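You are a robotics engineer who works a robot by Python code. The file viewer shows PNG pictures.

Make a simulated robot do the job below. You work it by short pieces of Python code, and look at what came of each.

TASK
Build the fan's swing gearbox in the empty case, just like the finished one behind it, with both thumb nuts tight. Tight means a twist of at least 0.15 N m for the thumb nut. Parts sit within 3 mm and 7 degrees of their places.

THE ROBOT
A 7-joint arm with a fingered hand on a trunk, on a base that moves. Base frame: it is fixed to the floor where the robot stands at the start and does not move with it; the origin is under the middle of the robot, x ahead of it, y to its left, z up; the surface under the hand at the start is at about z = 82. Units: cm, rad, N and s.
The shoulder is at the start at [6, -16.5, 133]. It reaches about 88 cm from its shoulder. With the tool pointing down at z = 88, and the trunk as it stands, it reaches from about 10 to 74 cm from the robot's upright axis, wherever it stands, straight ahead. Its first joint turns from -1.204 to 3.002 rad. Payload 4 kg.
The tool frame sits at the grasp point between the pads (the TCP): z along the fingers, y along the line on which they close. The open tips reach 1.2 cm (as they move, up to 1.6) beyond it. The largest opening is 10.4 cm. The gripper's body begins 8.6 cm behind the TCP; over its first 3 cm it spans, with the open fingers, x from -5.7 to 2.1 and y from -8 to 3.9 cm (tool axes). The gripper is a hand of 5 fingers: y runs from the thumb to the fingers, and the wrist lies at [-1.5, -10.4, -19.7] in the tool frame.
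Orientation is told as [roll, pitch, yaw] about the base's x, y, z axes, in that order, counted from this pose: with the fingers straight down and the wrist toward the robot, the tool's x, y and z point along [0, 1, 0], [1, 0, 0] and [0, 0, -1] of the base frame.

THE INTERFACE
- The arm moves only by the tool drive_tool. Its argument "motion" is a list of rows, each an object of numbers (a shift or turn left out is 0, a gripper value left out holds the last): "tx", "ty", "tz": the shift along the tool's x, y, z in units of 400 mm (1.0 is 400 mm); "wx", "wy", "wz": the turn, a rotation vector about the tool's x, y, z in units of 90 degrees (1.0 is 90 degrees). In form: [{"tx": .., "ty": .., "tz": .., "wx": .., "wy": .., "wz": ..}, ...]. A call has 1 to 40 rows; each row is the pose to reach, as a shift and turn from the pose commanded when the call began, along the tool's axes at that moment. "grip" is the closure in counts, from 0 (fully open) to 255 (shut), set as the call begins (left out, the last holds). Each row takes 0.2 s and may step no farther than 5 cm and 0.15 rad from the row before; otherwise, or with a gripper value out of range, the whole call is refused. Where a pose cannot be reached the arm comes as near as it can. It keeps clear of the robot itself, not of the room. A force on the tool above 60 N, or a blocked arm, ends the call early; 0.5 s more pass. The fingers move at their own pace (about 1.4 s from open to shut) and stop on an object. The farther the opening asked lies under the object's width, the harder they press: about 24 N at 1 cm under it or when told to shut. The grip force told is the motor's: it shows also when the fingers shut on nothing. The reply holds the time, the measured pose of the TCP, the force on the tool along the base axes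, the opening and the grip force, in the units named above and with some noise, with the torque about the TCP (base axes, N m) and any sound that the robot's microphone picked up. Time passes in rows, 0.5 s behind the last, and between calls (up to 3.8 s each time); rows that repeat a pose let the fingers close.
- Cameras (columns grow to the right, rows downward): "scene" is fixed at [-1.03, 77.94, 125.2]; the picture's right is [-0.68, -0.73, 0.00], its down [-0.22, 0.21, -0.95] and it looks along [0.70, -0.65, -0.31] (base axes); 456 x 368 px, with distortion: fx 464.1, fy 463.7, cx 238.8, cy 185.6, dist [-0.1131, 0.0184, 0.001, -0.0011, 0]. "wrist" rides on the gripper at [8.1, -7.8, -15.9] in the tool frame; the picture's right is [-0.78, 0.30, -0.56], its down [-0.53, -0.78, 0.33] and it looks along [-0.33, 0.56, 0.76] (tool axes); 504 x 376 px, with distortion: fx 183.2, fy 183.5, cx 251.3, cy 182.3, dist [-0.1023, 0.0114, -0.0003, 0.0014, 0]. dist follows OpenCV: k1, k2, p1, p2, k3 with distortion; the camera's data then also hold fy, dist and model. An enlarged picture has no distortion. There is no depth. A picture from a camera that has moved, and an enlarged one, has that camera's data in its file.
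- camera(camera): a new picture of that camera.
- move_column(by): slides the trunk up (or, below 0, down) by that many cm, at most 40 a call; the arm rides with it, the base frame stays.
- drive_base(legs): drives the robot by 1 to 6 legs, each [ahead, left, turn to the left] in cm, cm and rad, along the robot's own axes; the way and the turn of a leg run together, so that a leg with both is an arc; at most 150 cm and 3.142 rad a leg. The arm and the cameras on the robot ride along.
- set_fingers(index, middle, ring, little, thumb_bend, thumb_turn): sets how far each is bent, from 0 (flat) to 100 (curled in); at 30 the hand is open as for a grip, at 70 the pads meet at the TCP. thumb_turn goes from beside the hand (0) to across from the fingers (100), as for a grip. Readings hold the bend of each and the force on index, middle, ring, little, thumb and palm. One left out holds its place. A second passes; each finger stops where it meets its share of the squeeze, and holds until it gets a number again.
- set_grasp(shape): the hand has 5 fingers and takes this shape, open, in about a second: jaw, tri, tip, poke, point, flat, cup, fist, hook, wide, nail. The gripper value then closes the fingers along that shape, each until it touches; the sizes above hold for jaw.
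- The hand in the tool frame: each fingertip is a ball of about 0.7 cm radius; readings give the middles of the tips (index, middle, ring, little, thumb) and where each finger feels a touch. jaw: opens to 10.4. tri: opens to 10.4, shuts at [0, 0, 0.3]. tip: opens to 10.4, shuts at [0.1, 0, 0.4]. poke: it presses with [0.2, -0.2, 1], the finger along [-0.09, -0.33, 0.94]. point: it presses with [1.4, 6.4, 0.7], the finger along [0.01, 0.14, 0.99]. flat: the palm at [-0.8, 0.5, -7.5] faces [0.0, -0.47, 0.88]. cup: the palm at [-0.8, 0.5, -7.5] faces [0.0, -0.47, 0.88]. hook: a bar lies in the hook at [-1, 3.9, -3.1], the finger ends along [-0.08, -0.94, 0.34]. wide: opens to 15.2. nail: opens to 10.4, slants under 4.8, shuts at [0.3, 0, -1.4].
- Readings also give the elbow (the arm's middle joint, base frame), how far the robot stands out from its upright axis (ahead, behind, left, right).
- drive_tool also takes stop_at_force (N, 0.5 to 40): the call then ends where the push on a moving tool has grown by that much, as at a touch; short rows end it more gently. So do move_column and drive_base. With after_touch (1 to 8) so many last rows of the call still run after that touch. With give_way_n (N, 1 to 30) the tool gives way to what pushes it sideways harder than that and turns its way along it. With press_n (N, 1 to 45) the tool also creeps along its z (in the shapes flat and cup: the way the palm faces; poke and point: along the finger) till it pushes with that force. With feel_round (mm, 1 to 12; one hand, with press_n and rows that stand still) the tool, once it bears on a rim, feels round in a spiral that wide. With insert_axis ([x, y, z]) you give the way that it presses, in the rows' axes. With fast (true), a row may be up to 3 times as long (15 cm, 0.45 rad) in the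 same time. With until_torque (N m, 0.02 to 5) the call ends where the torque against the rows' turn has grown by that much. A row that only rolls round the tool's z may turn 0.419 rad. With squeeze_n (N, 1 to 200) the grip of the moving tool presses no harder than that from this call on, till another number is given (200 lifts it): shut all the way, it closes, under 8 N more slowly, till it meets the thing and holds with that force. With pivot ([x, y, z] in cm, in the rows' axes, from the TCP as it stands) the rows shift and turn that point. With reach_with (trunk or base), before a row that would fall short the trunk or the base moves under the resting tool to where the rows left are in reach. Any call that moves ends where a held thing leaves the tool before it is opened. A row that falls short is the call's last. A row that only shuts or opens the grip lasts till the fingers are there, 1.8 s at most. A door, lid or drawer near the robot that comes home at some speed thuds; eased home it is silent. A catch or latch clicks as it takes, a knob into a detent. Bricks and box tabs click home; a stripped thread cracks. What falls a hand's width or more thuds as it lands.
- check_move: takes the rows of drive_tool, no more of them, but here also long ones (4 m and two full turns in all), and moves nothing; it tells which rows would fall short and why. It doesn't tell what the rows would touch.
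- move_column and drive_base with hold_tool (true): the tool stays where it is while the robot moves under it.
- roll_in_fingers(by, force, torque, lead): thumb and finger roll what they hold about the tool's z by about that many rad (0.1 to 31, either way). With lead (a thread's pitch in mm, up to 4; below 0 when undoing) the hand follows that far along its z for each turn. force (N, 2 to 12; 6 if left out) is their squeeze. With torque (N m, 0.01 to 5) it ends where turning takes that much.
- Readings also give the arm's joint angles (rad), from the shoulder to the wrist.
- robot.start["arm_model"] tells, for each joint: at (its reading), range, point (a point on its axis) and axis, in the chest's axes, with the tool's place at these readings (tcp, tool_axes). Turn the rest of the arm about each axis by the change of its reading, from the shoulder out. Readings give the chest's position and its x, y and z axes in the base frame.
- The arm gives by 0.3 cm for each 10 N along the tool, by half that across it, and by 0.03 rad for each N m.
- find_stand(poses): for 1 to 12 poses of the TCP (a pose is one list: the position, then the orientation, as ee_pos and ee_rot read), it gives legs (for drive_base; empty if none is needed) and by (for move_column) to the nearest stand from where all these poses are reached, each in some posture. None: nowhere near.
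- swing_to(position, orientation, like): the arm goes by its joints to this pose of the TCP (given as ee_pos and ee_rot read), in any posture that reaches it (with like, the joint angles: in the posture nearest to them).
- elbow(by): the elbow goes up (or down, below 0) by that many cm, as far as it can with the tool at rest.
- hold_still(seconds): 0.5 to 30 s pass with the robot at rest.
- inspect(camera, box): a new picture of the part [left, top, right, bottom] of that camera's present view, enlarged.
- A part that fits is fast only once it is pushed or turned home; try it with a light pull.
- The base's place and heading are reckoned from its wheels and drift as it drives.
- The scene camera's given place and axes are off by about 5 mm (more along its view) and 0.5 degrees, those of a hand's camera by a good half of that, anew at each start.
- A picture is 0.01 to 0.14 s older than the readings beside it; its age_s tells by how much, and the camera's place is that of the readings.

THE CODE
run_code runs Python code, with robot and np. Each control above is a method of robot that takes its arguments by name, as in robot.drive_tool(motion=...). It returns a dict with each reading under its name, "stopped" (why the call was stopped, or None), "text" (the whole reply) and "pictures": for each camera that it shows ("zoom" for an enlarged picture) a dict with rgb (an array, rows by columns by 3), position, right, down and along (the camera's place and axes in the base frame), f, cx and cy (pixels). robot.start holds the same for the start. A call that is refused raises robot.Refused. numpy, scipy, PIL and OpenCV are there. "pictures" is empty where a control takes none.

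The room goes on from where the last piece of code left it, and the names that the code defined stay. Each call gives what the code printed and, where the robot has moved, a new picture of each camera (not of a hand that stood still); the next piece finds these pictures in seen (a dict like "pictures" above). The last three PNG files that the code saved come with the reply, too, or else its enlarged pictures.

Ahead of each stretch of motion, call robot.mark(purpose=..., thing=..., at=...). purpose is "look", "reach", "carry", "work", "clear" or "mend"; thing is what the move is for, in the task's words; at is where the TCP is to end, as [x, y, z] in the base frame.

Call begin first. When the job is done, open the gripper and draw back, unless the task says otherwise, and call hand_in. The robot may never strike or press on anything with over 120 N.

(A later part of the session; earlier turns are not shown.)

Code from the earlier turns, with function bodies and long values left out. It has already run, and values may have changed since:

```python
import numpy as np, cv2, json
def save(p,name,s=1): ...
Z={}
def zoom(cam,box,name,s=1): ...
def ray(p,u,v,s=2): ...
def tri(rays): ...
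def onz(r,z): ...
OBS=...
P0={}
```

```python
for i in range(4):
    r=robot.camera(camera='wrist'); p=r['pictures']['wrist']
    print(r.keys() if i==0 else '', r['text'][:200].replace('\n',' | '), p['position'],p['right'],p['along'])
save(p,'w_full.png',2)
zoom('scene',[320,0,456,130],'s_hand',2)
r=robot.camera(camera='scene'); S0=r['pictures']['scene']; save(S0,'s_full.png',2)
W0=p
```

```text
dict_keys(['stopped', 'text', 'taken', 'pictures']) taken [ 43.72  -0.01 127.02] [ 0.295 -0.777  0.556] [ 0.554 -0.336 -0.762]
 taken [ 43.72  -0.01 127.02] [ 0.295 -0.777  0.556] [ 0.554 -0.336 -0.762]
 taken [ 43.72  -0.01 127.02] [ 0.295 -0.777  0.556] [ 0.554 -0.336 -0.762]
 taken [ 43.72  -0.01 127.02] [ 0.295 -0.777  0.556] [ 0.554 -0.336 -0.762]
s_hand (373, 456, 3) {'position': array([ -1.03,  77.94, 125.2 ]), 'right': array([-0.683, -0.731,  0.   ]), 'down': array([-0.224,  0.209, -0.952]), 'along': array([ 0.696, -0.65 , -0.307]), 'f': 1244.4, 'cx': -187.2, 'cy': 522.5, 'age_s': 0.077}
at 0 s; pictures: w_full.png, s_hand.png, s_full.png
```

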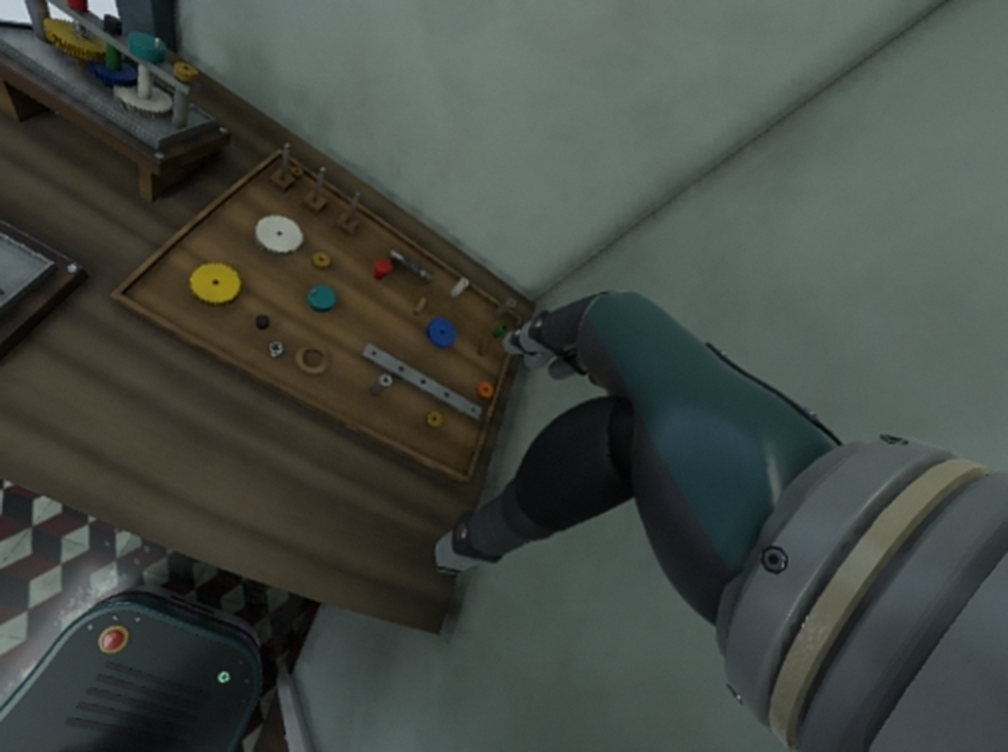

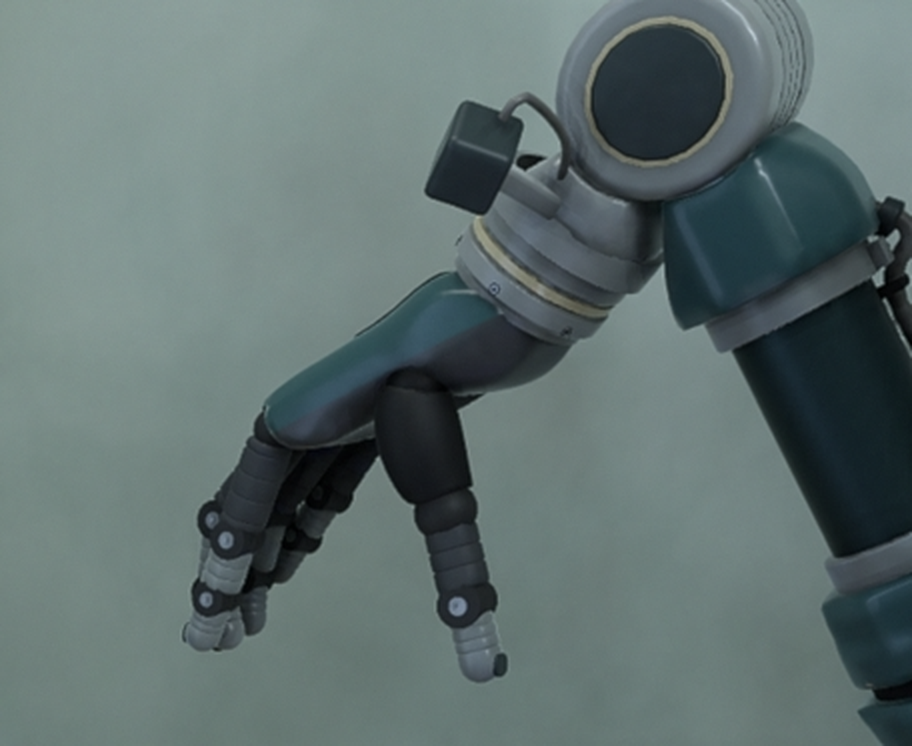

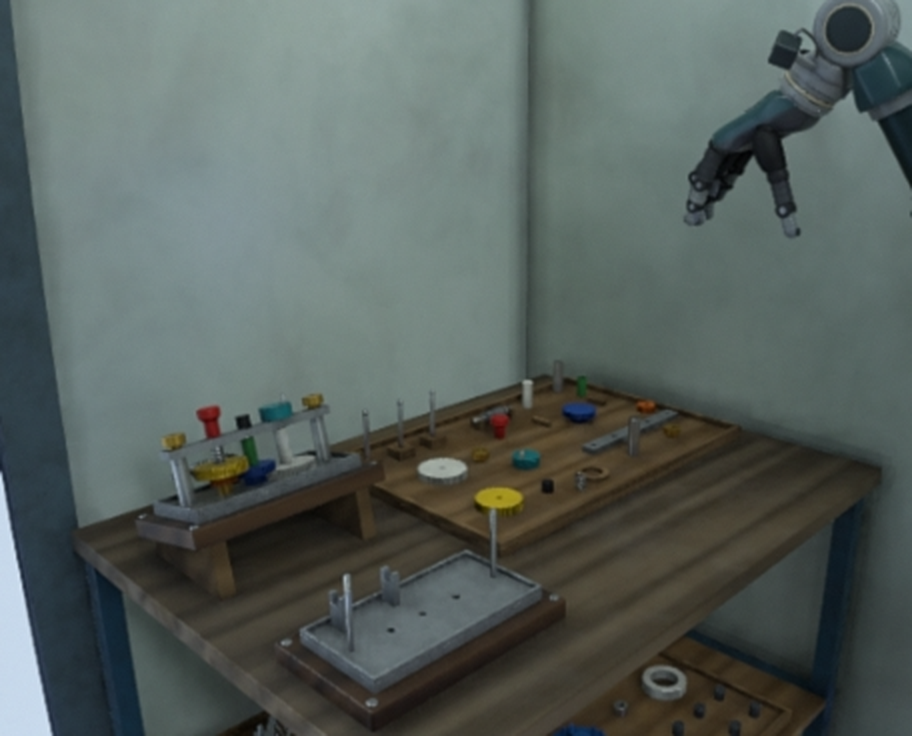

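```python
Z['S0']=S0; Z['W0']=W0
OBS2={
'tabFR':[('s_tray_b',483,146),('w_tray_b',929,407)],
'trayFR':[('s_tray_b',614,162),('w_tray_b',868,470)],
'trayNL':[('s_case_b',570,238),('w_case0',698,464)],
'tabNR':[('S0',881,468),('W0',441,632)],
'mnutR':[('s_model_b',494,93),('w_model',711,304)],
'mpin':[('s_model_b',319,84),('w_model',586,182)],
'mblack':[('s_model_b',77,216),('w_model',402,88)],
'mscrewNR':[('s_model_b',854,493),('w_model',656,585)],
'mlegR':[('s_model',795,541),('w_model',646,729)],
'mcaseNR':[('s_model_b',778,436),('w_model',648,533)],
'caseFR':[('s_case_b',377,271),('w_case0',386,321)],
}
for k,o in OBS2.items():
    X,e=tri([ray(Z[n],u,v) for n,u,v in o]);P0[k]=X
    print(k,X,np.round(e,2))
for k,(n,u,v,z) in {'studL':('s_case_a',372,602,84.6),'h1':('s_case_a',606,476,84.6),'h2':('s_case_a',791,378,84.6),'h2b':('s_case_b',145,621,84.6),'h3':('s_case_b',325,525,84.6),'studR':('s_case_b',525,420,84.6),
  'tabFL':('S0',75,531,82),'tabNR':('S0',881,468,82),'tabN':('S0',560,690,82),'tabL':('S0',320,700,82)}.items():
    print(k,onz(ray(Z[n],u,v),z))
# wall corner
print('corner',tri([ray(Z['s_tray_b'],372,170),ray(Z['w_tray_b'],920,385)]))
```

```text
tabFR [ 91.973 -22.26   81.256] [0.81 0.81]
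trayFR [ 85.507 -19.985  82.844] [0.79 0.79]
trayNL [54.686 23.412 83.25 ] [0.48 0.48]
tabNR [ 39.162 -25.416  80.727] [0.32 0.32]
mnutR [74.679 30.44  94.826] [0.55 0.55]
mpin [74.684 33.757 95.779] [0.55 0.55]
mblack [74.23  38.499 94.731] [0.46 0.46]
mscrewNR [67.963 28.227 88.889] [0.53 0.53]
mlegR [67.275 29.956 81.002] [0.27 0.27]
mcaseNR [68.948 29.009 89.851] [0.54 0.54]
caseFR [54.    28.517 84.795] [0.45 0.45]
studL [47.974 44.94  84.6  ]
h1 [48.148 41.083 84.6  ]
h2 [48.265 37.842 84.6  ]
h2b [48.26  37.819 84.6  ]
h3 [48.404 34.174 84.6  ]
studR [48.54  29.858 84.6  ]
tabFL [86.258 51.694 82.   ]
tabNR [ 37.845 -22.837  82.   ]
tabN [36.573 34.467 82.   ]
tabL [47.66  48.146 82.   ]
corner (array([ 95.402, -22.325,  79.412]), [0.27489778708431584, 0.27489778708432366])
at 0 s; pictures: none, as the robot has not moved
```

```python
from scipy.spatial.transform import Rotation as Rot
from scipy.optimize import least_squares
R0=np.array([[0,1,0],[1,0,0],[0,0,-1.]]).T
def Rof(rpy): return Rot.from_euler('xyz',rpy).as_matrix()@R0
def rpyof(R): return Rot.from_matrix(R@R0.T).as_euler('xyz')
AM=robot.start['arm_model']
Aq=np.array(AM['at']);Ap=np.array(AM['point']);Aa=np.array(AM['axis']);Aa/=np.linalg.norm(Aa,axis=1)[:,None];Ar=np.array(AM['range'])
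Rt0=np.array(AM['tool_axes']).T; u_,s_,v_=np.linalg.svd(Rt0); Rt0=u_@v_
def fk(q,full=False):
    R=np.eye(3);t=np.zeros(3);pts=[]
    for i in range(7):
        pts.append(R@Ap[i]+t)
        Ri=Rot.from_rotvec(Aa[i]*(q[i]-Aq[i])).as_matrix()
        t=t+R@(Ap[i]-Ri@Ap[i]);R=R@Ri
    if full: return R@np.array(AM['tcp'])+t,R@Rt0,pts
    return R@np.array(AM['tcp'])+t,R@Rt0
def ik(pos,R,stand,q0=None):
    bx,by,h,cz=stand
    Rc=Rot.from_euler('z',h).as_matrix();pc=Rc.T@(np.array(pos)-np.array([bx,by,cz]));Rr=Rc.T@R
    q0=np.array([0.8,0.4,0,1.3,0,-1.2,0.]) if q0 is None else q0
    def f(q):
        p,Rq=fk(q)
        return np.r_[p-pc,20*Rot.from_matrix(Rq@Rr.T).as_rotvec(),0.05*(q-Ar.mean(1))/(Ar[:,1]-Ar[:,0])*2]
    s=least_squares(f,np.clip(q0,Ar[:,0]+.06,Ar[:,1]-.06),bounds=(Ar[:,0]+.05,Ar[:,1]-.05))
    return s.x,np.linalg.norm(s.fun[:6])
poses={'bush60':([82,20.3,83],1.0),'bush90':([82,20.3,83],1.57),'sh1':([79.3,20.7,88],0),'spA':([83.2,-15.5,86],0),'gsl':([79.8,-16.8,84],0),'orange':([69.8,-18.6,83],0),
'spring':([59,7,84],0),'cL':([48.5,45.5,84],0),'cLhi':([48.5,45.5,97],0),'cR':([49,29.5,84],0),'cRhi':([49,29.5,97],0),'cL90':([48.5,45.5,92],1.57),'cR90':([49,29.5,92],1.57),'cR45':([49,29.5,92],.78)}
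for st in [(8,22,0,120),(10,22,0,115),(8,18,0.5,120),(8,15,0.7,118)]:
    print(st)
    for k,(p,y) in poses.items():
        q,e=ik(p,Rof([0,0,y]),st); print('  ',k,round(e,2),q.round(2))
print(robot.find_stand(poses=[list(p)+[0,0,y] for k,(p,y) in poses.items() if k not in('bush90','cL90','cR90')])['text'])
zoom('scene',[260,280,456,368],'s_under',2)
zoom('wrist',[0,220,230,376],'w_base',2)
```

```text
(8, 22, 0, 120)
   bush60 0.2 [ 1.25 -0.06 -0.22  0.12  0.79 -1.01 -1.14]
   bush90 4.0 [ 1.27 -0.02 -0.73  0.12  1.36 -1.2  -1.63]
   sh1 0.0 [ 1.    0.18 -0.86  1.12  0.41 -1.25  0.68]
   spA 0.0 [ 1.08  0.44 -0.3   0.51  0.65 -0.96 -0.3 ]
   gsl 0.0 [ 0.92  0.58 -0.46  0.76  0.82 -0.97 -0.18]
   orange 0.0 [ 0.63  0.94 -0.6   1.29  0.99 -0.91  0.11]
   spring 0.0 [ 0.56  0.83 -0.85  2.02  0.45 -1.31  0.94]
   cL 0.0 [ 0.48 -0.24 -1.14  1.63 -0.25 -1.78  1.09]
   cLhi 0.0 [ 1.21 -0.18 -1.41  1.74  0.57 -1.96  1.62]
   cR 0.0 [ 0.46  0.21 -1.06  2.07 -0.06 -1.8   1.06]
   cRhi 0.0 [ 1.18  0.29 -1.35  2.2   0.64 -1.96  1.6 ]
   cL90 0.0 [ 1.14  0.11 -1.34  1.66  1.22 -1.13 -0.12]
   cR90 0.0 [ 1.06  0.56 -1.24  1.96  1.37 -1.15 -0.3 ]
   cR45 0.0 [ 0.97  0.52 -1.24  2.19  0.72 -1.37  0.72]
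(10, 22, 0, 115)
   bush60 0.0 [ 1.1   0.13 -0.66  0.71  1.08 -1.18 -0.77]
   bush90 1.94 [ 1.33 -0.06  0.    0.12  0.63 -1.37 -1.6 ]
   sh1 0.0 [ 1.06  0.25 -0.91  1.28  0.48 -1.38  0.74]
   spA 0.0 [ 1.03  0.6  -0.49  0.82  0.8  -1.09 -0.11]
   gsl 0.0 [ 0.91  0.72 -0.55  1.    0.89 -1.07 -0.03]
   orange 0.0 [ 0.63  1.06 -0.58  1.44  1.04 -0.99  0.19]
   spring 0.0 [ 0.64  0.9  -0.85  2.16  0.55 -1.42  0.98]
   cL 0.0 [ 0.74 -0.21 -1.31  1.73  0.05 -1.96  1.33]
   cLhi 0.0 [ 1.44 -0.19 -1.43  1.79  0.84 -1.96  1.78]
   cR 0.0 [ 0.36  0.07 -0.94  2.19 -0.2  -1.96  0.85]
   cRhi 0.0 [ 1.43  0.28 -1.39  2.25  0.91 -1.96  1.77]
   cL90 0.0 [ 1.25  0.11 -1.34  1.76  1.29 -1.16  0.  ]
   cR90 0.0 [ 1.16  0.57 -1.22  2.06  1.43 -1.19 -0.18]
   cR45 0.0 [ 1.13  0.52 -1.25  2.28  0.84 -1.44  0.84]
(8, 18, 0.5, 120)
   bush60 0.0 [ 0.79  0.73 -0.56  1.02  1.23 -1.05 -0.59]
   bush90 0.0 [ 1.02  0.49 -0.2   0.47  1.06 -1.44 -1.47]
   sh1 0.0 [ 0.74  0.76 -0.64  1.49  0.47 -1.36  0.9 ]
   spA 0.0 [ 0.28  1.16 -0.12  1.08  1.07 -0.9   0.12]
   gsl 0.0 [ 0.    1.11  0.16  1.19  1.02 -0.91  0.12]
   orange 0.0 [-0.35  0.81  0.71  1.55  0.84 -1.1   0.02]
   spring 0.0 [-0.37  1.02  0.06  2.25  0.39 -1.31  1.09]
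   cL 0.0 [ 0.52  0.06 -0.91  1.79 -0.2  -1.93  1.28]
   cLhi 0.0 [ 1.4   0.27 -1.5   1.91  0.84 -1.96  1.98]
   cR 0.0 [ 0.31  0.5  -0.8   2.24 -0.06 -1.92  1.29]
   cRhi 0.73 [ 0.19 -0.35 -0.28  2.4  -0.79 -1.96  0.19]
   cL90 0.0 [ 1.04  0.59 -1.17  1.9   1.1  -1.14  0.12]
   cR90 0.0 [ 0.77  1.06 -0.93  2.21  1.28 -1.06 -0.08]
   cR45 0.0 [ 0.69  0.94 -0.94  2.4   0.63 -1.44  0.93]
(8, 15, 0.7, 118)
   bush60 0.0 [ 0.62  0.97 -0.47  1.18  1.31 -1.   -0.45]
   bush90 0.0 [ 0.82  0.78 -0.29  0.77  1.35 -1.41 -1.27]
   sh1 0.0 [ 0.61  0.98 -0.52  1.6   0.55 -1.4   1.01]
   spA 0.0 [-0.02  0.91  0.73  1.22  0.71 -1.21 -0.05]
   gsl 0.0 [-0.14  0.83  0.85  1.33  0.7  -1.21 -0.08]
   orange 0.0 [-0.41  0.61  1.08  1.66  0.75 -1.28 -0.09]
   spring 0.0 [-0.53  0.7   0.44  2.34  0.35 -1.47  0.87]
   cL 0.0 [ 0.41  0.   -0.61  1.84 -0.41 -1.96  1.09]
   cLhi 2.0 [ 0.44 -0.35 -0.36  1.98 -0.82 -1.96  0.59]
   cR 0.0 [ 0.07  0.25 -0.39  2.31 -0.34 -1.96  0.94]
   cRhi 1.62 [ 0.24 -0.35 -0.15  2.45 -0.89 -1.96  0.16]
   cL90 0.0 [ 1.    0.75 -1.06  1.96  1.1  -1.17  0.21]
   cR90 0.0 [ 0.63  1.25 -0.76  2.28  1.29 -1.01  0.04]
   cR45 0.2 [ 0.96  1.18 -1.17  2.46  0.71 -1.37  1.19]
legs: [[7.5, 7.5, 0.0], [0.0, 0.0, 0.524]]
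by: -20.0
s_under (373, 456, 3) {'position': array([ -1.03,  77.94, 125.2 ]), 'right': array([-0.683, -0.731,  0.   ]), 'down': array([-0.224,  0.209, -0.952]), 'along': array([ 0.696, -0.65 , -0.307]), 'f': 1027.4, 'cx': -47.3, 'cy': -83.8, 'age_s': 0.077}
w_base (376, 504, 3) {'position': array([ 43.72,  -0.01, 127.02]), 'right': array([ 0.295, -0.777,  0.556]), 'down': array([-0.778, -0.533, -0.331]), 'along': array([ 0.554, -0.336, -0.762]), 'f': 300.6, 'cx': 539.1, 'cy': -40.6, 'age_s': 0.033}
at 0 s; pictures: scene, wrist, s_under.png, w_base.png
```

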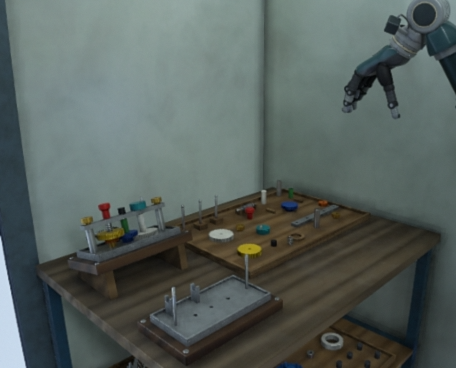

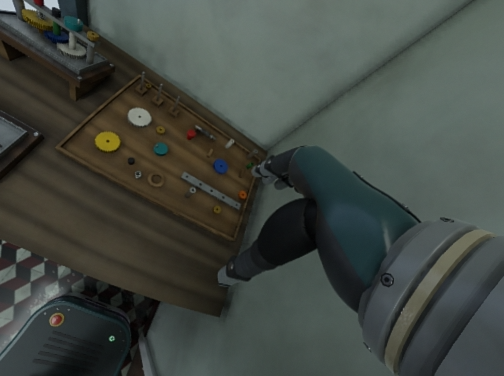

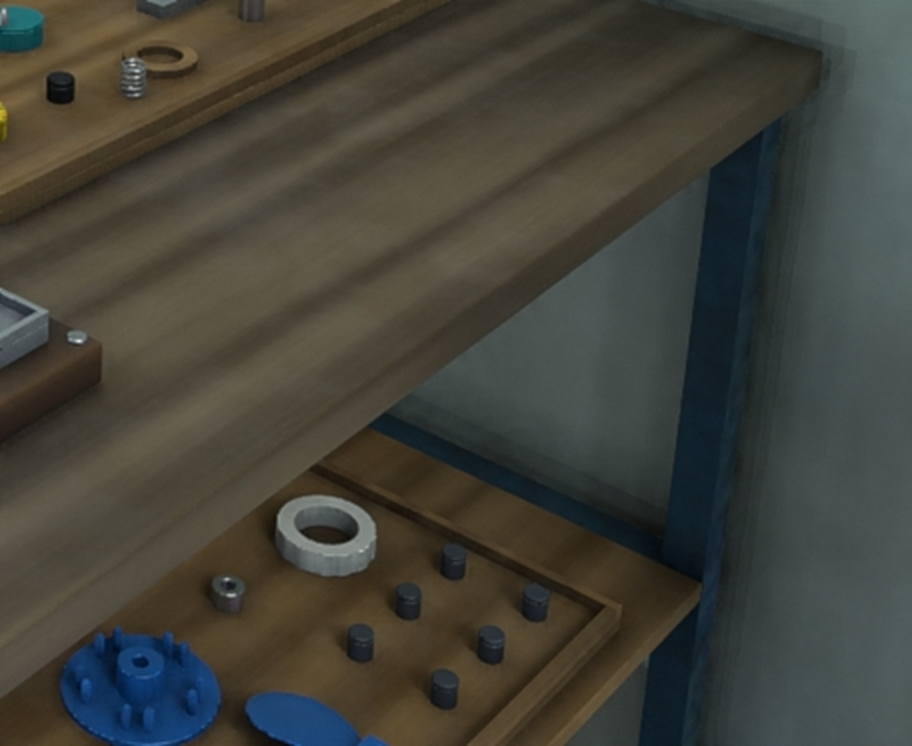

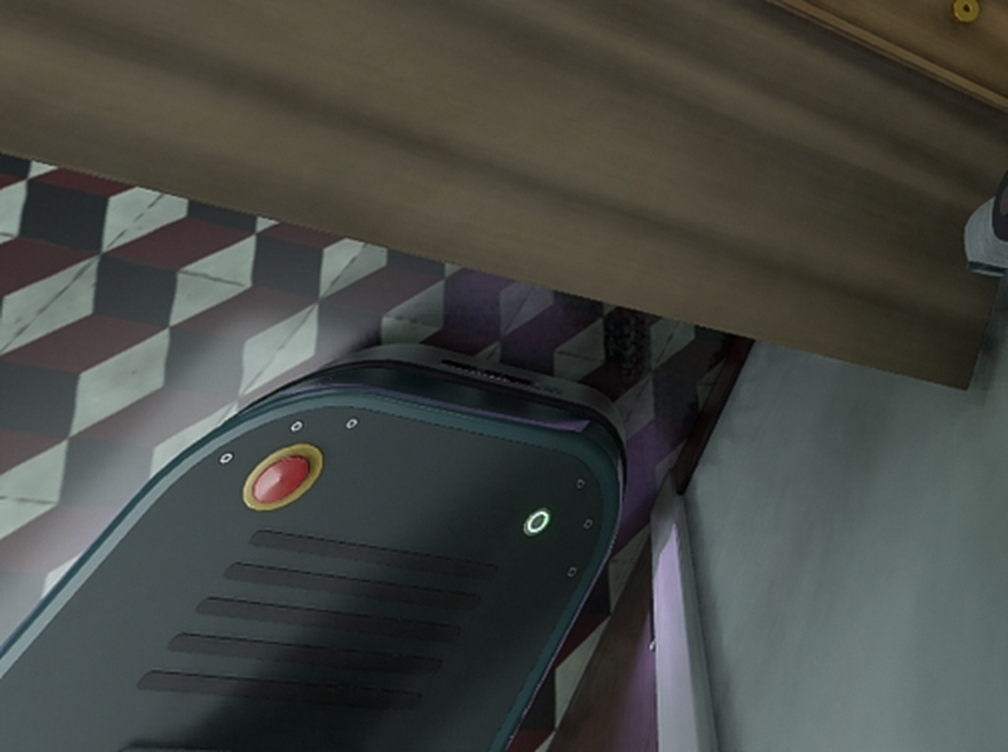

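```python
def swivels(pos,R,stand):
    # analytic-ish: scan elbow swivel, return feasible count and best margin
    bx,by,h,cz=stand
    Rc=Rot.from_euler('z',h).as_matrix();pc=Rc.T@(np.array(pos)-np.array([bx,by,cz]));Rr=Rc.T@R
    w=pc+Rr@Rt0.T@(Ap[5]-np.array(AM['tcp']))
    S=Ap[1];L1=np.linalg.norm(Ap[3]-Ap[1]);L2=np.linalg.norm(Ap[5]-Ap[3])
    d=np.linalg.norm(w-S)
    if d>L1+L2-0.3: return d,None
    n=(w-S)/d;a=(L1**2-L2**2+d*d)/(2*d);r=np.sqrt(L1**2-a*a)
    dn=np.array([0,0,-1.]);dn-=n*(dn@n);dn/=np.linalg.norm(dn);rt=np.cross(dn,n)
    ax7=Rr@Rt0.T@Aa[6]
    out=[]
    for sw in (0,.4,.8):
        e=S+n*a+r*(dn*np.cos(sw)+rt*np.sin(sw)*(1 if rt[1]<0 else -1))
        f=(w-e)/L2
        out.append(round(float(np.arccos(f@ax7)),2))
    return round(d,1),out
poses['bridge']=([48.5,38,96],0); poses['bush75']=([82,20.3,83],1.2); poses['spAhi']=([83.2,-15.5,94],0)
for st in [(9,16,0,122),(11,18,0,124),(11,16,0,120),(8,14,0.3,122),(8,16,0.3,124),(12,15,0,124)]:
    print(st)
    print('  ',{k:swivels(p,Rof([0,0,y]),st) for k,(p,y) in poses.items()})
```

```text
(9, 16, 0, 122)
   {'bush60': (np.float64(66.72466797640826), None), 'bush90': (np.float64(72.16279667603155), None), 'sh1': (np.float64(59.3), [1.19, 1.21, 1.17]), 'spA': (np.float64(62.6), [1.03, 0.98, 0.9]), 'gsl': (np.float64(60.4), [1.09, 1.03, 0.93]), 'orange': (np.float64(52.5), [1.28, 1.19, 1.05]), 'spring': (np.float64(38.9), [1.43, 1.43, 1.38]), 'cL': (np.float64(53.3), [1.54, 1.64, 1.65]), 'cLhi': (np.float64(50.4), [1.81, 1.92, 1.92]), 'cR': (np.float64(41.3), [1.59, 1.7, 1.73]), 'cRhi': (np.float64(37.4), [1.94, 2.05, 2.04]), 'cL90': (np.float64(51.0), [1.59, 1.45, 1.25]), 'cR90': (np.float64(42.0), [1.85, 1.64, 1.37]), 'cR45': (np.float64(36.7), [1.67, 1.61, 1.47]), 'bridge': (np.float64(44.1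), [1.87, 1.98, 1.98]), 'bush75': (np.float64(68.50202264275104), None), 'spAhi': (np.float64(61.0), [1.22, 1.17, 1.08])}
(11, 18, 0, 124)
   {'bush60': (np.float64(65.2), [1.03, 0.98, 0.92]), 'bush90': (np.float64(70.57508696803725), None), 'sh1': (np.float64(57.4), [1.21, 1.22, 1.18]), 'spA': (np.float64(61.9), [1.03, 0.98, 0.89]), 'gsl': (np.float64(59.9), [1.08, 1.01, 0.91]), 'orange': (np.float64(52.4), [1.25, 1.15, 1.01]), 'spring': (np.float64(38.0), [1.37, 1.37, 1.32]), 'cL': (np.float64(51.6), [1.54, 1.65, 1.67]), 'cLhi': (np.float64(48.0), [1.83, 1.94, 1.95]), 'cR': (np.float64(39.8), [1.55, 1.67, 1.71]), 'cRhi': (np.float64(35.0), [1.93, 2.05, 2.04]), 'cL90': (np.float64(48.7), [1.59, 1.44, 1.23]), 'cR90': (np.float64(39.9), [1.84, 1.62, 1.35]), 'cR45': (np.float64(34.6), [1.64, 1.57, 1.44]), 'bridge': (np.float64(41.7), [1.87, 1.99, 2.0]), 'bush75': (np.float64(66.93829421380333), None), 'spAhi': (np.float64(60.0), [1.23, 1.17, 1.07])}
(11, 16, 0, 120)
   {'bush60': (np.float64(64.3), [1.12, 1.06, 0.98]), 'bush90': (np.float64(69.73614750318323), None), 'sh1': (np.float64(57.0), [1.29, 1.31, 1.27]), 'spA': (np.float64(60.2), [1.15, 1.1, 1.0]), 'gsl': (np.float64(58.0), [1.19, 1.13, 1.01]), 'orange': (np.float64(50.1), [1.36, 1.26, 1.11]), 'spring': (np.float64(36.3), [1.5, 1.51, 1.45]), 'cL': (np.float64(51.8), [1.62, 1.72, 1.74]), 'cLhi': (np.float64(49.3), [1.88, 1.99, 1.99]), 'cR': (np.float64(39.3), [1.67, 1.79, 1.81]), 'cRhi': (np.float64(35.9), [2.02, 2.15, 2.13]), 'cL90': (np.float64(49.3), [1.65, 1.5, 1.29]), 'cR90': (np.float64(39.8), [1.91, 1.69, 1.41]), 'cR45': (np.float64(34.6), [1.75, 1.69, 1.55]), 'bridge': (np.float64(42.8), [1.94, 2.07, 2.07]), 'bush75': (np.float64(66.05829103884795), None), 'spAhi': (np.float64(58.8), [1.33, 1.27, 1.16])}
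(8, 14, 0.3, 122)
   {'bush60': (np.float64(63.3), [1.14, 1.07, 0.97]), 'bush90': (np.float64(68.71281618916876), None), 'sh1': (np.float64(55.9), [1.29, 1.31, 1.27]), 'spA': (np.float64(59.4), [1.15, 1.09, 0.98]), 'gsl': (np.float64(57.3), [1.18, 1.11, 0.99]), 'orange': (np.float64(49.7), [1.33, 1.23, 1.08]), 'spring': (np.float64(35.8), [1.44, 1.45, 1.41]), 'cL': (np.float64(51.5), [1.6, 1.71, 1.73]), 'cLhi': (np.float64(48.4), [1.88, 1.99, 2.0]), 'cR': (np.float64(39.1), [1.64, 1.76, 1.79]), 'cRhi': (np.float64(34.9), [2.0, 2.13, 2.12]), 'cL90': (np.float64(48.3), [1.62, 1.47, 1.27]), 'cR90': (np.float64(38.8), [1.87, 1.65, 1.38]), 'cR45': (np.float64(33.8), [1.7, 1.65, 1.52]), 'bridge': (np.float64(41.9), [1.93, 2.06, 2.06]), 'bush75': (np.float64(65.1), [1.16, 1.11, 1.05]), 'spAhi': (np.float64(57.7), [1.33, 1.27, 1.15])}
(8, 16, 0.3, 124)
   {'bush60': (np.float64(63.6), [1.12, 1.04, 0.95]), 'bush90': (np.float64(69.04800712299772), None), 'sh1': (np.float64(55.8), [1.25, 1.26, 1.22]), 'spA': (np.float64(60.6), [1.08, 1.02, 0.93]), 'gsl': (np.float64(58.6), [1.12, 1.05, 0.93]), 'orange': (np.float64(51.3), [1.28, 1.17, 1.02]), 'spring': (np.float64(36.6), [1.37, 1.37, 1.32]), 'cL': (np.float64(50.6), [1.57, 1.68, 1.7]), 'cLhi': (np.float64(46.9), [1.86, 1.98, 1.98]), 'cR': (np.float64(38.7), [1.57, 1.69, 1.73]), 'cRhi': (np.float64(33.7), [1.95, 2.08, 2.08]), 'cL90': (np.float64(47.4), [1.61, 1.45, 1.24]), 'cR90': (np.float64(38.4), [1.85, 1.63, 1.35]), 'cR45': (np.float64(33.2), [1.65, 1.58, 1.46]), 'bridge': (np.float64(40.5), [1.9, 2.03, 2.03]), 'bush75': (np.float64(65.4), [1.13, 1.09, 1.03]), 'spAhi': (np.float64(58.7), [1.28, 1.21, 1.1])}
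(12, 15, 0, 124)
   {'bush60': (np.float64(64.7), [1.03, 0.98, 0.91]), 'bush90': (np.float64(70.04472170500993), None), 'sh1': (np.float64(57.5), [1.22, 1.24, 1.2]), 'spA': (np.float64(60.1), [1.09, 1.03, 0.94]), 'gsl': (np.float64(58.0), [1.12, 1.05, 0.94]), 'orange': (np.float64(50.4), [1.27, 1.18, 1.03]), 'spring': (np.float64(37.6), [1.38, 1.4, 1.37]), 'cL': (np.float64(53.7), [1.54, 1.63, 1.66]), 'cLhi': (np.float64(50.2), [1.81, 1.92, 1.93]), 'cR': (np.float64(41.3), [1.58, 1.7, 1.73]), 'cRhi': (np.float64(36.7), [1.93, 2.06, 2.06]), 'cL90': (np.float64(50.2), [1.55, 1.41, 1.21]), 'cR90': (np.float64(40.5), [1.8, 1.59, 1.33]), 'cR45': (np.float64(35.7), [1.62, 1.58, 1.46]), 'bridge': (np.float64(43.7), [1.87, 1.99, 2.0]), 'bush75': (np.float64(66.44488712182768), None), 'spAhi': (np.float64(58.2), [1.28, 1.22, 1.11])}
at 0 s; pictures: none, as the robot has not moved
```

```python
LOG=[]
ST={}
def show(r,keys=('t','ee_pos','ee_rot','force','torque','gripper_width','finger_force','bend','finger forces','fingertips','joint angles','elbow','chest position')):
    print(r['text'])
def keep(r):
    LOG.append({k:v for k,v in r.items() if k!='pictures'}); ST.update({k:v for k,v in r.items() if k!='pictures'}); return r
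robot.mark(purpose='reach',thing='first shaft',at=[79.3,20.7,88.5])
r=keep(robot.drive_base(legs=[[11,16,0]])); show(r)
r=keep(robot.move_column(by=-9)); show(r)
r=keep(robot.set_grasp(shape='tri')); show(r)
```

```text
t: 2.2
ee_pos: [62.65, 7.83, 111.17]
ee_rot: [0.002, 0.002, 0.007]
force: [-0.5, -0.9, 0.3]
torque: [0.03, -0.01, 0.02]
gripper_width: 10.39
finger_force: 0.2
shape: jaw
bend: [30.0, 30.0, 30.0, 30.0, 30.0, 97.0]
finger forces: [0.0, 0.0, 0.0, 0.1, 0.0, 0.0]
fingertips: [[0.56, 5.81, 0.28], [-1.09, 5.9, 0.46], [-2.82, 5.87, 0.05], [-4.32, 5.73, -1.98], [-0.01, -5.86, 0.16]]
joint angles: [0.524, 0.04, -0.258, 2.128, 0.009, -1.997, 0.265]
elbow: [35.92, -1.21, 104.66]
trunk travel left (down, up): [-82.5, 8.5]
robot x, y, heading: [11.15, 15.63, 0.011]
stands out: [59.2, 24.0, 24.0, 24.0]
chest position: [11.25, 15.54, 133.01]
chest axes: [[1.0, 0.0062, -0.0023], [-0.0062, 1.0, 0.0013], [0.0023, -0.0013, 1.0]]
t: 3.8
ee_pos: [62.62, 7.92, 102.25]
ee_rot: [0.0, 0.001, 0.005]
force: [-0.3, 0.2, -0.9]
torque: [0.0, 0.01, 0.01]
gripper_width: 10.39
finger_force: 0.0
shape: jaw
bend: [30.0, 30.0, 30.0, 30.0, 30.0, 97.0]
finger forces: [0.1, 0.0, 0.0, 0.1, 0.1, 0.0]
fingertips: [[0.56, 5.81, 0.28], [-1.09, 5.9, 0.46], [-2.82, 5.87, 0.05], [-4.32, 5.73, -1.98], [-0.01, -5.86, 0.16]]
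joint angles: [0.525, 0.037, -0.258, 2.126, 0.005, -2.0, 0.264]
elbow: [35.72, -1.36, 95.63]
trunk travel left (down, up): [-73.5, 17.5]
robot x, y, heading: [11.16, 15.65, 0.01]
stands out: [59.2, 24.0, 24.0, 24.0]
chest position: [11.33, 15.63, 123.95]
chest axes: [[1.0, 0.0061, -0.0022], [-0.0061, 1.0, 0.0013], [0.0022, -0.0013, 1.0]]
t: 4.7
ee_pos: [62.74, 7.85, 102.36]
ee_rot: [0.0, 0.001, 0.005]
force: [-0.2, -0.1, -0.1]
torque: [-0.01, -0.03, 0.0]
gripper_width: 10.2
finger_force: 0.0
shape: tri
bend: [31.0, 30.0, 92.0, 93.0, 30.0, 97.0]
finger forces: [0.1, 0.0, 0.1, 0.1, 0.0, 0.1]
fingertips: [[0.87, 5.87, 0.28], [-0.92, 5.9, 0.41], [-2.56, -0.65, -4.95], [-3.7, -1.04, -5.54], [-0.01, -5.86, 0.16]]
joint angles: [0.525, 0.037, -0.258, 2.126, 0.005, -1.998, 0.264]
elbow: [35.72, -1.36, 95.63]
trunk travel left (down, up): [-73.5, 17.5]
robot x, y, heading: [11.16, 15.65, 0.01]
stands out: [59.2, 24.0, 24.0, 24.0]
chest position: [11.33, 15.61, 123.95]
chest axes: [[1.0, 0.0061, -0.0022], [-0.0061, 1.0, 0.0014], [0.0022, -0.0014, 1.0]]
at 5 s; pictures: scene, wrist
```

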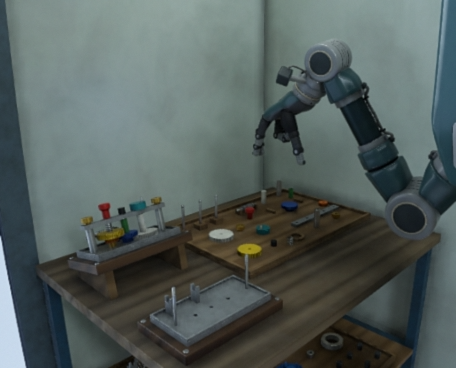

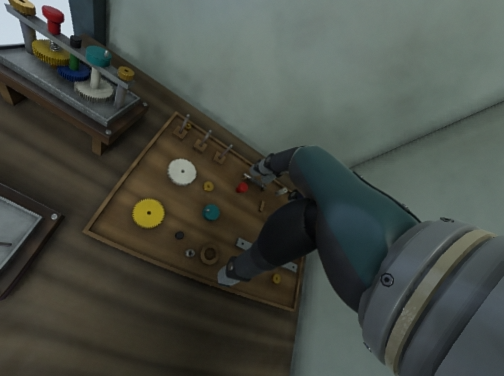

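```python
VIEWS={}   # view id -> reading
CAL={'wrist':np.zeros(6),'scene':np.zeros(6)}
def campose(p,cam,d=None,extra=None):
    d=CAL[cam] if d is None else d
    R=np.array([p['right'],p['down'],p['along']],float).T
    u,s,v=np.linalg.svd(R);R=u@v
    o=np.array(p['position'],float)+R@d[:3];R=R@Rot.from_rotvec(d[3:]).as_matrix()
    return o,R
def camof(p): return p.get('cam') or ('scene' if abs(p['position'][1]-77.94)<.01 else 'wrist')
def proj(p,X,d=None):
    o,R=campose(p,camof(p),d);c=(np.atleast_2d(X)-o)@R
    x=c[:,0]/c[:,2];y=c[:,1]/c[:,2]
    if p.get('dist') is not None:
        k1,k2,p1,p2,k3=p['dist'];r2=x*x+y*y;k=1+k1*r2+k2*r2*r2
        x,y=x*k+2*p1*x*y+p2*(r2+2*x*x),y*k+p1*(r2+2*y*y)+2*p2*x*y
    return np.squeeze(np.c_[p['cx']+p['f']*x,p['cy']+p.get('fy',p['f'])*y])
def ray(p,u,v,s=2):
    x=(u/s-p['cx'])/p['f']; y=(v/s-p['cy'])/p.get('fy',p['f'])
    if p.get('dist') is not None:
        x,y=cv2.undistortPoints(np.array([[[x,y]]],float),np.eye(3),np.array(p['dist'],float))[0,0]
    o,R=campose(p,camof(p));d=R@np.array([x,y,1.])
    return o,d/np.linalg.norm(d)
def zoom(cam,box,name,s=2,quiet=True):
    p=robot.inspect(camera=cam,box=[int(b) for b in box])['pictures']['zoom']; p=dict(p);p['cam']=cam;p['view']=len(LOG);Z[name]=p
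    if s: save(p,name+'.png',s)
    return p
def zoomat(cam,X,name,k=6,s=2):
    p=robot.camera(camera=cam)['pictures'][cam];H,W=p['rgb'].shape[:2]
    u,v=proj(p,np.array(X,float));w,h=W/k,H/k
    l=np.clip(round(u-w/2),0,W-round(w));t=np.clip(round(v-h/2),0,H-round(h))
    return zoom(cam,[l,t,l+round(w),t+round(h)],name,s)
zoom('wrist',[150,105,250,205],'w1a');zoom('wrist',[120,175,230,270],'w1b');zoom('scene',[240,90,330,175],'s1hand')
print(seen['wrist']['position'],seen['wrist']['right'],ST['ee_pos'])
```

```text
[ 54.77  15.95 118.18] [ 0.302 -0.776  0.554] [62.74, 7.85, 102.36]
at 5 s; pictures: w1a.png, w1b.png, s1hand.png
```

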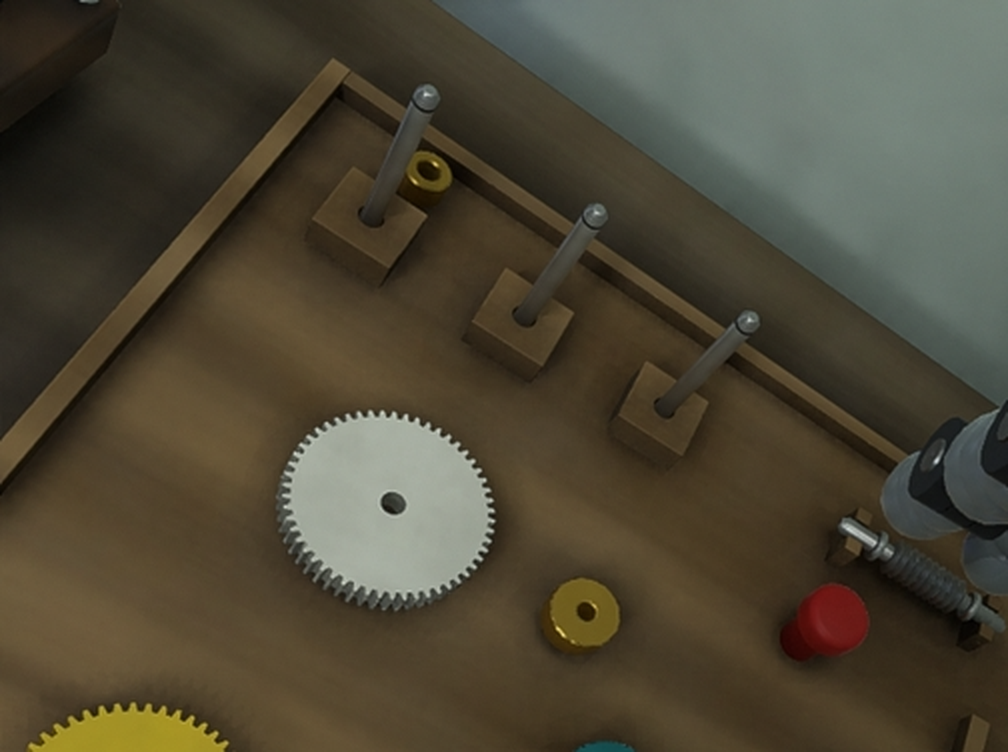

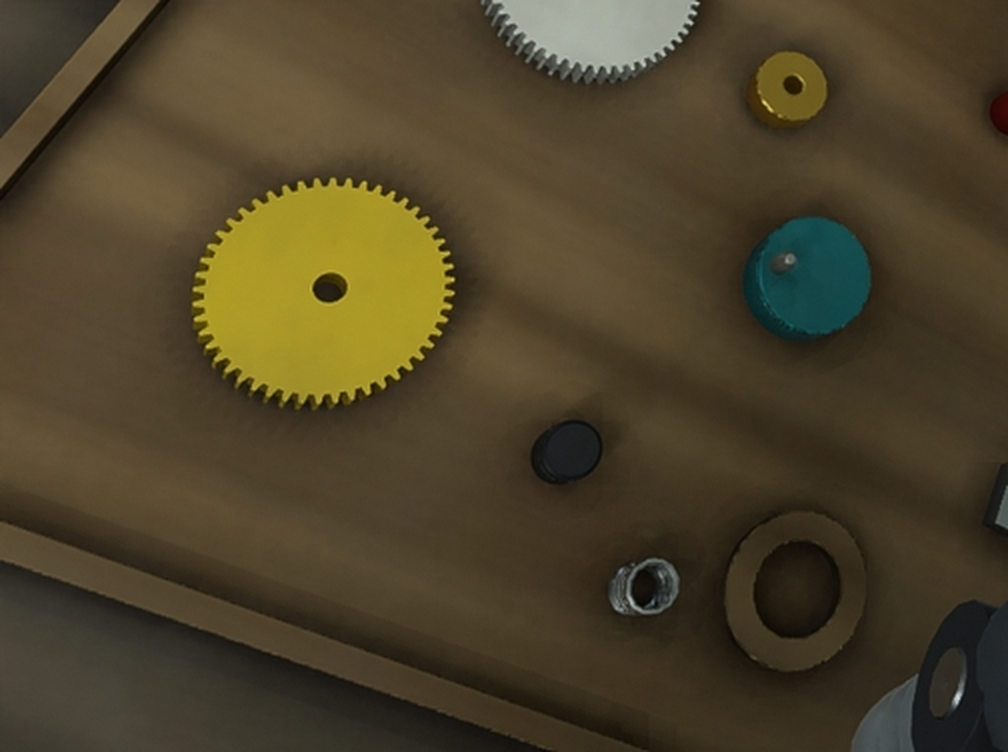

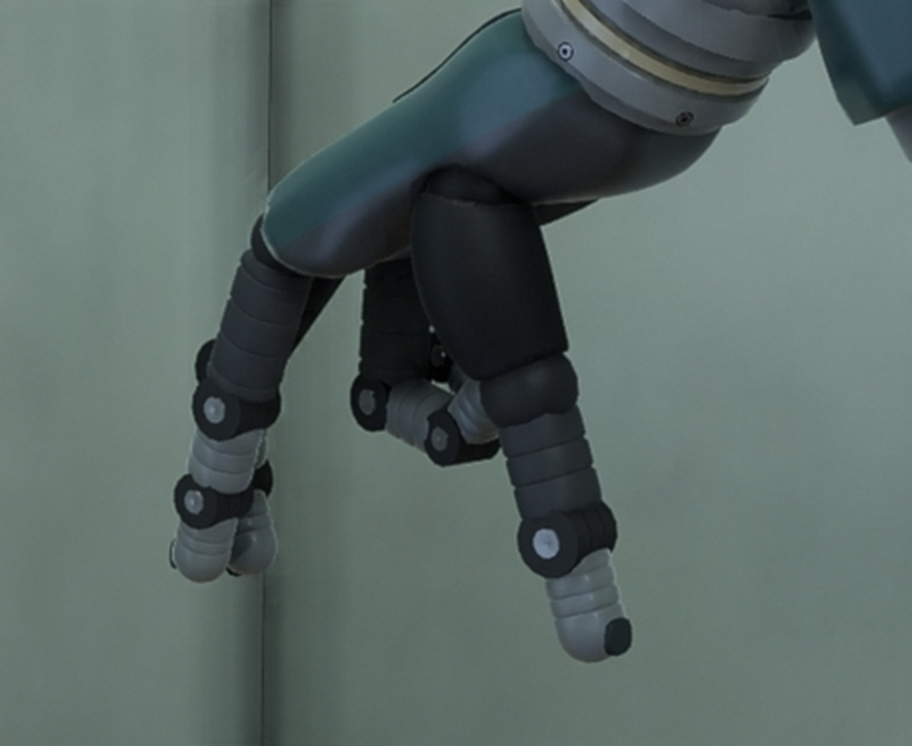

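```python
zoom('wrist',[0,0,150,130],'w1c');zoom('wrist',[0,170,110,270],'w1d');zoom('wrist',[215,225,310,310],'w1e')
```

```text
at 5 s; pictures: w1c.png, w1d.png, w1e.png
```

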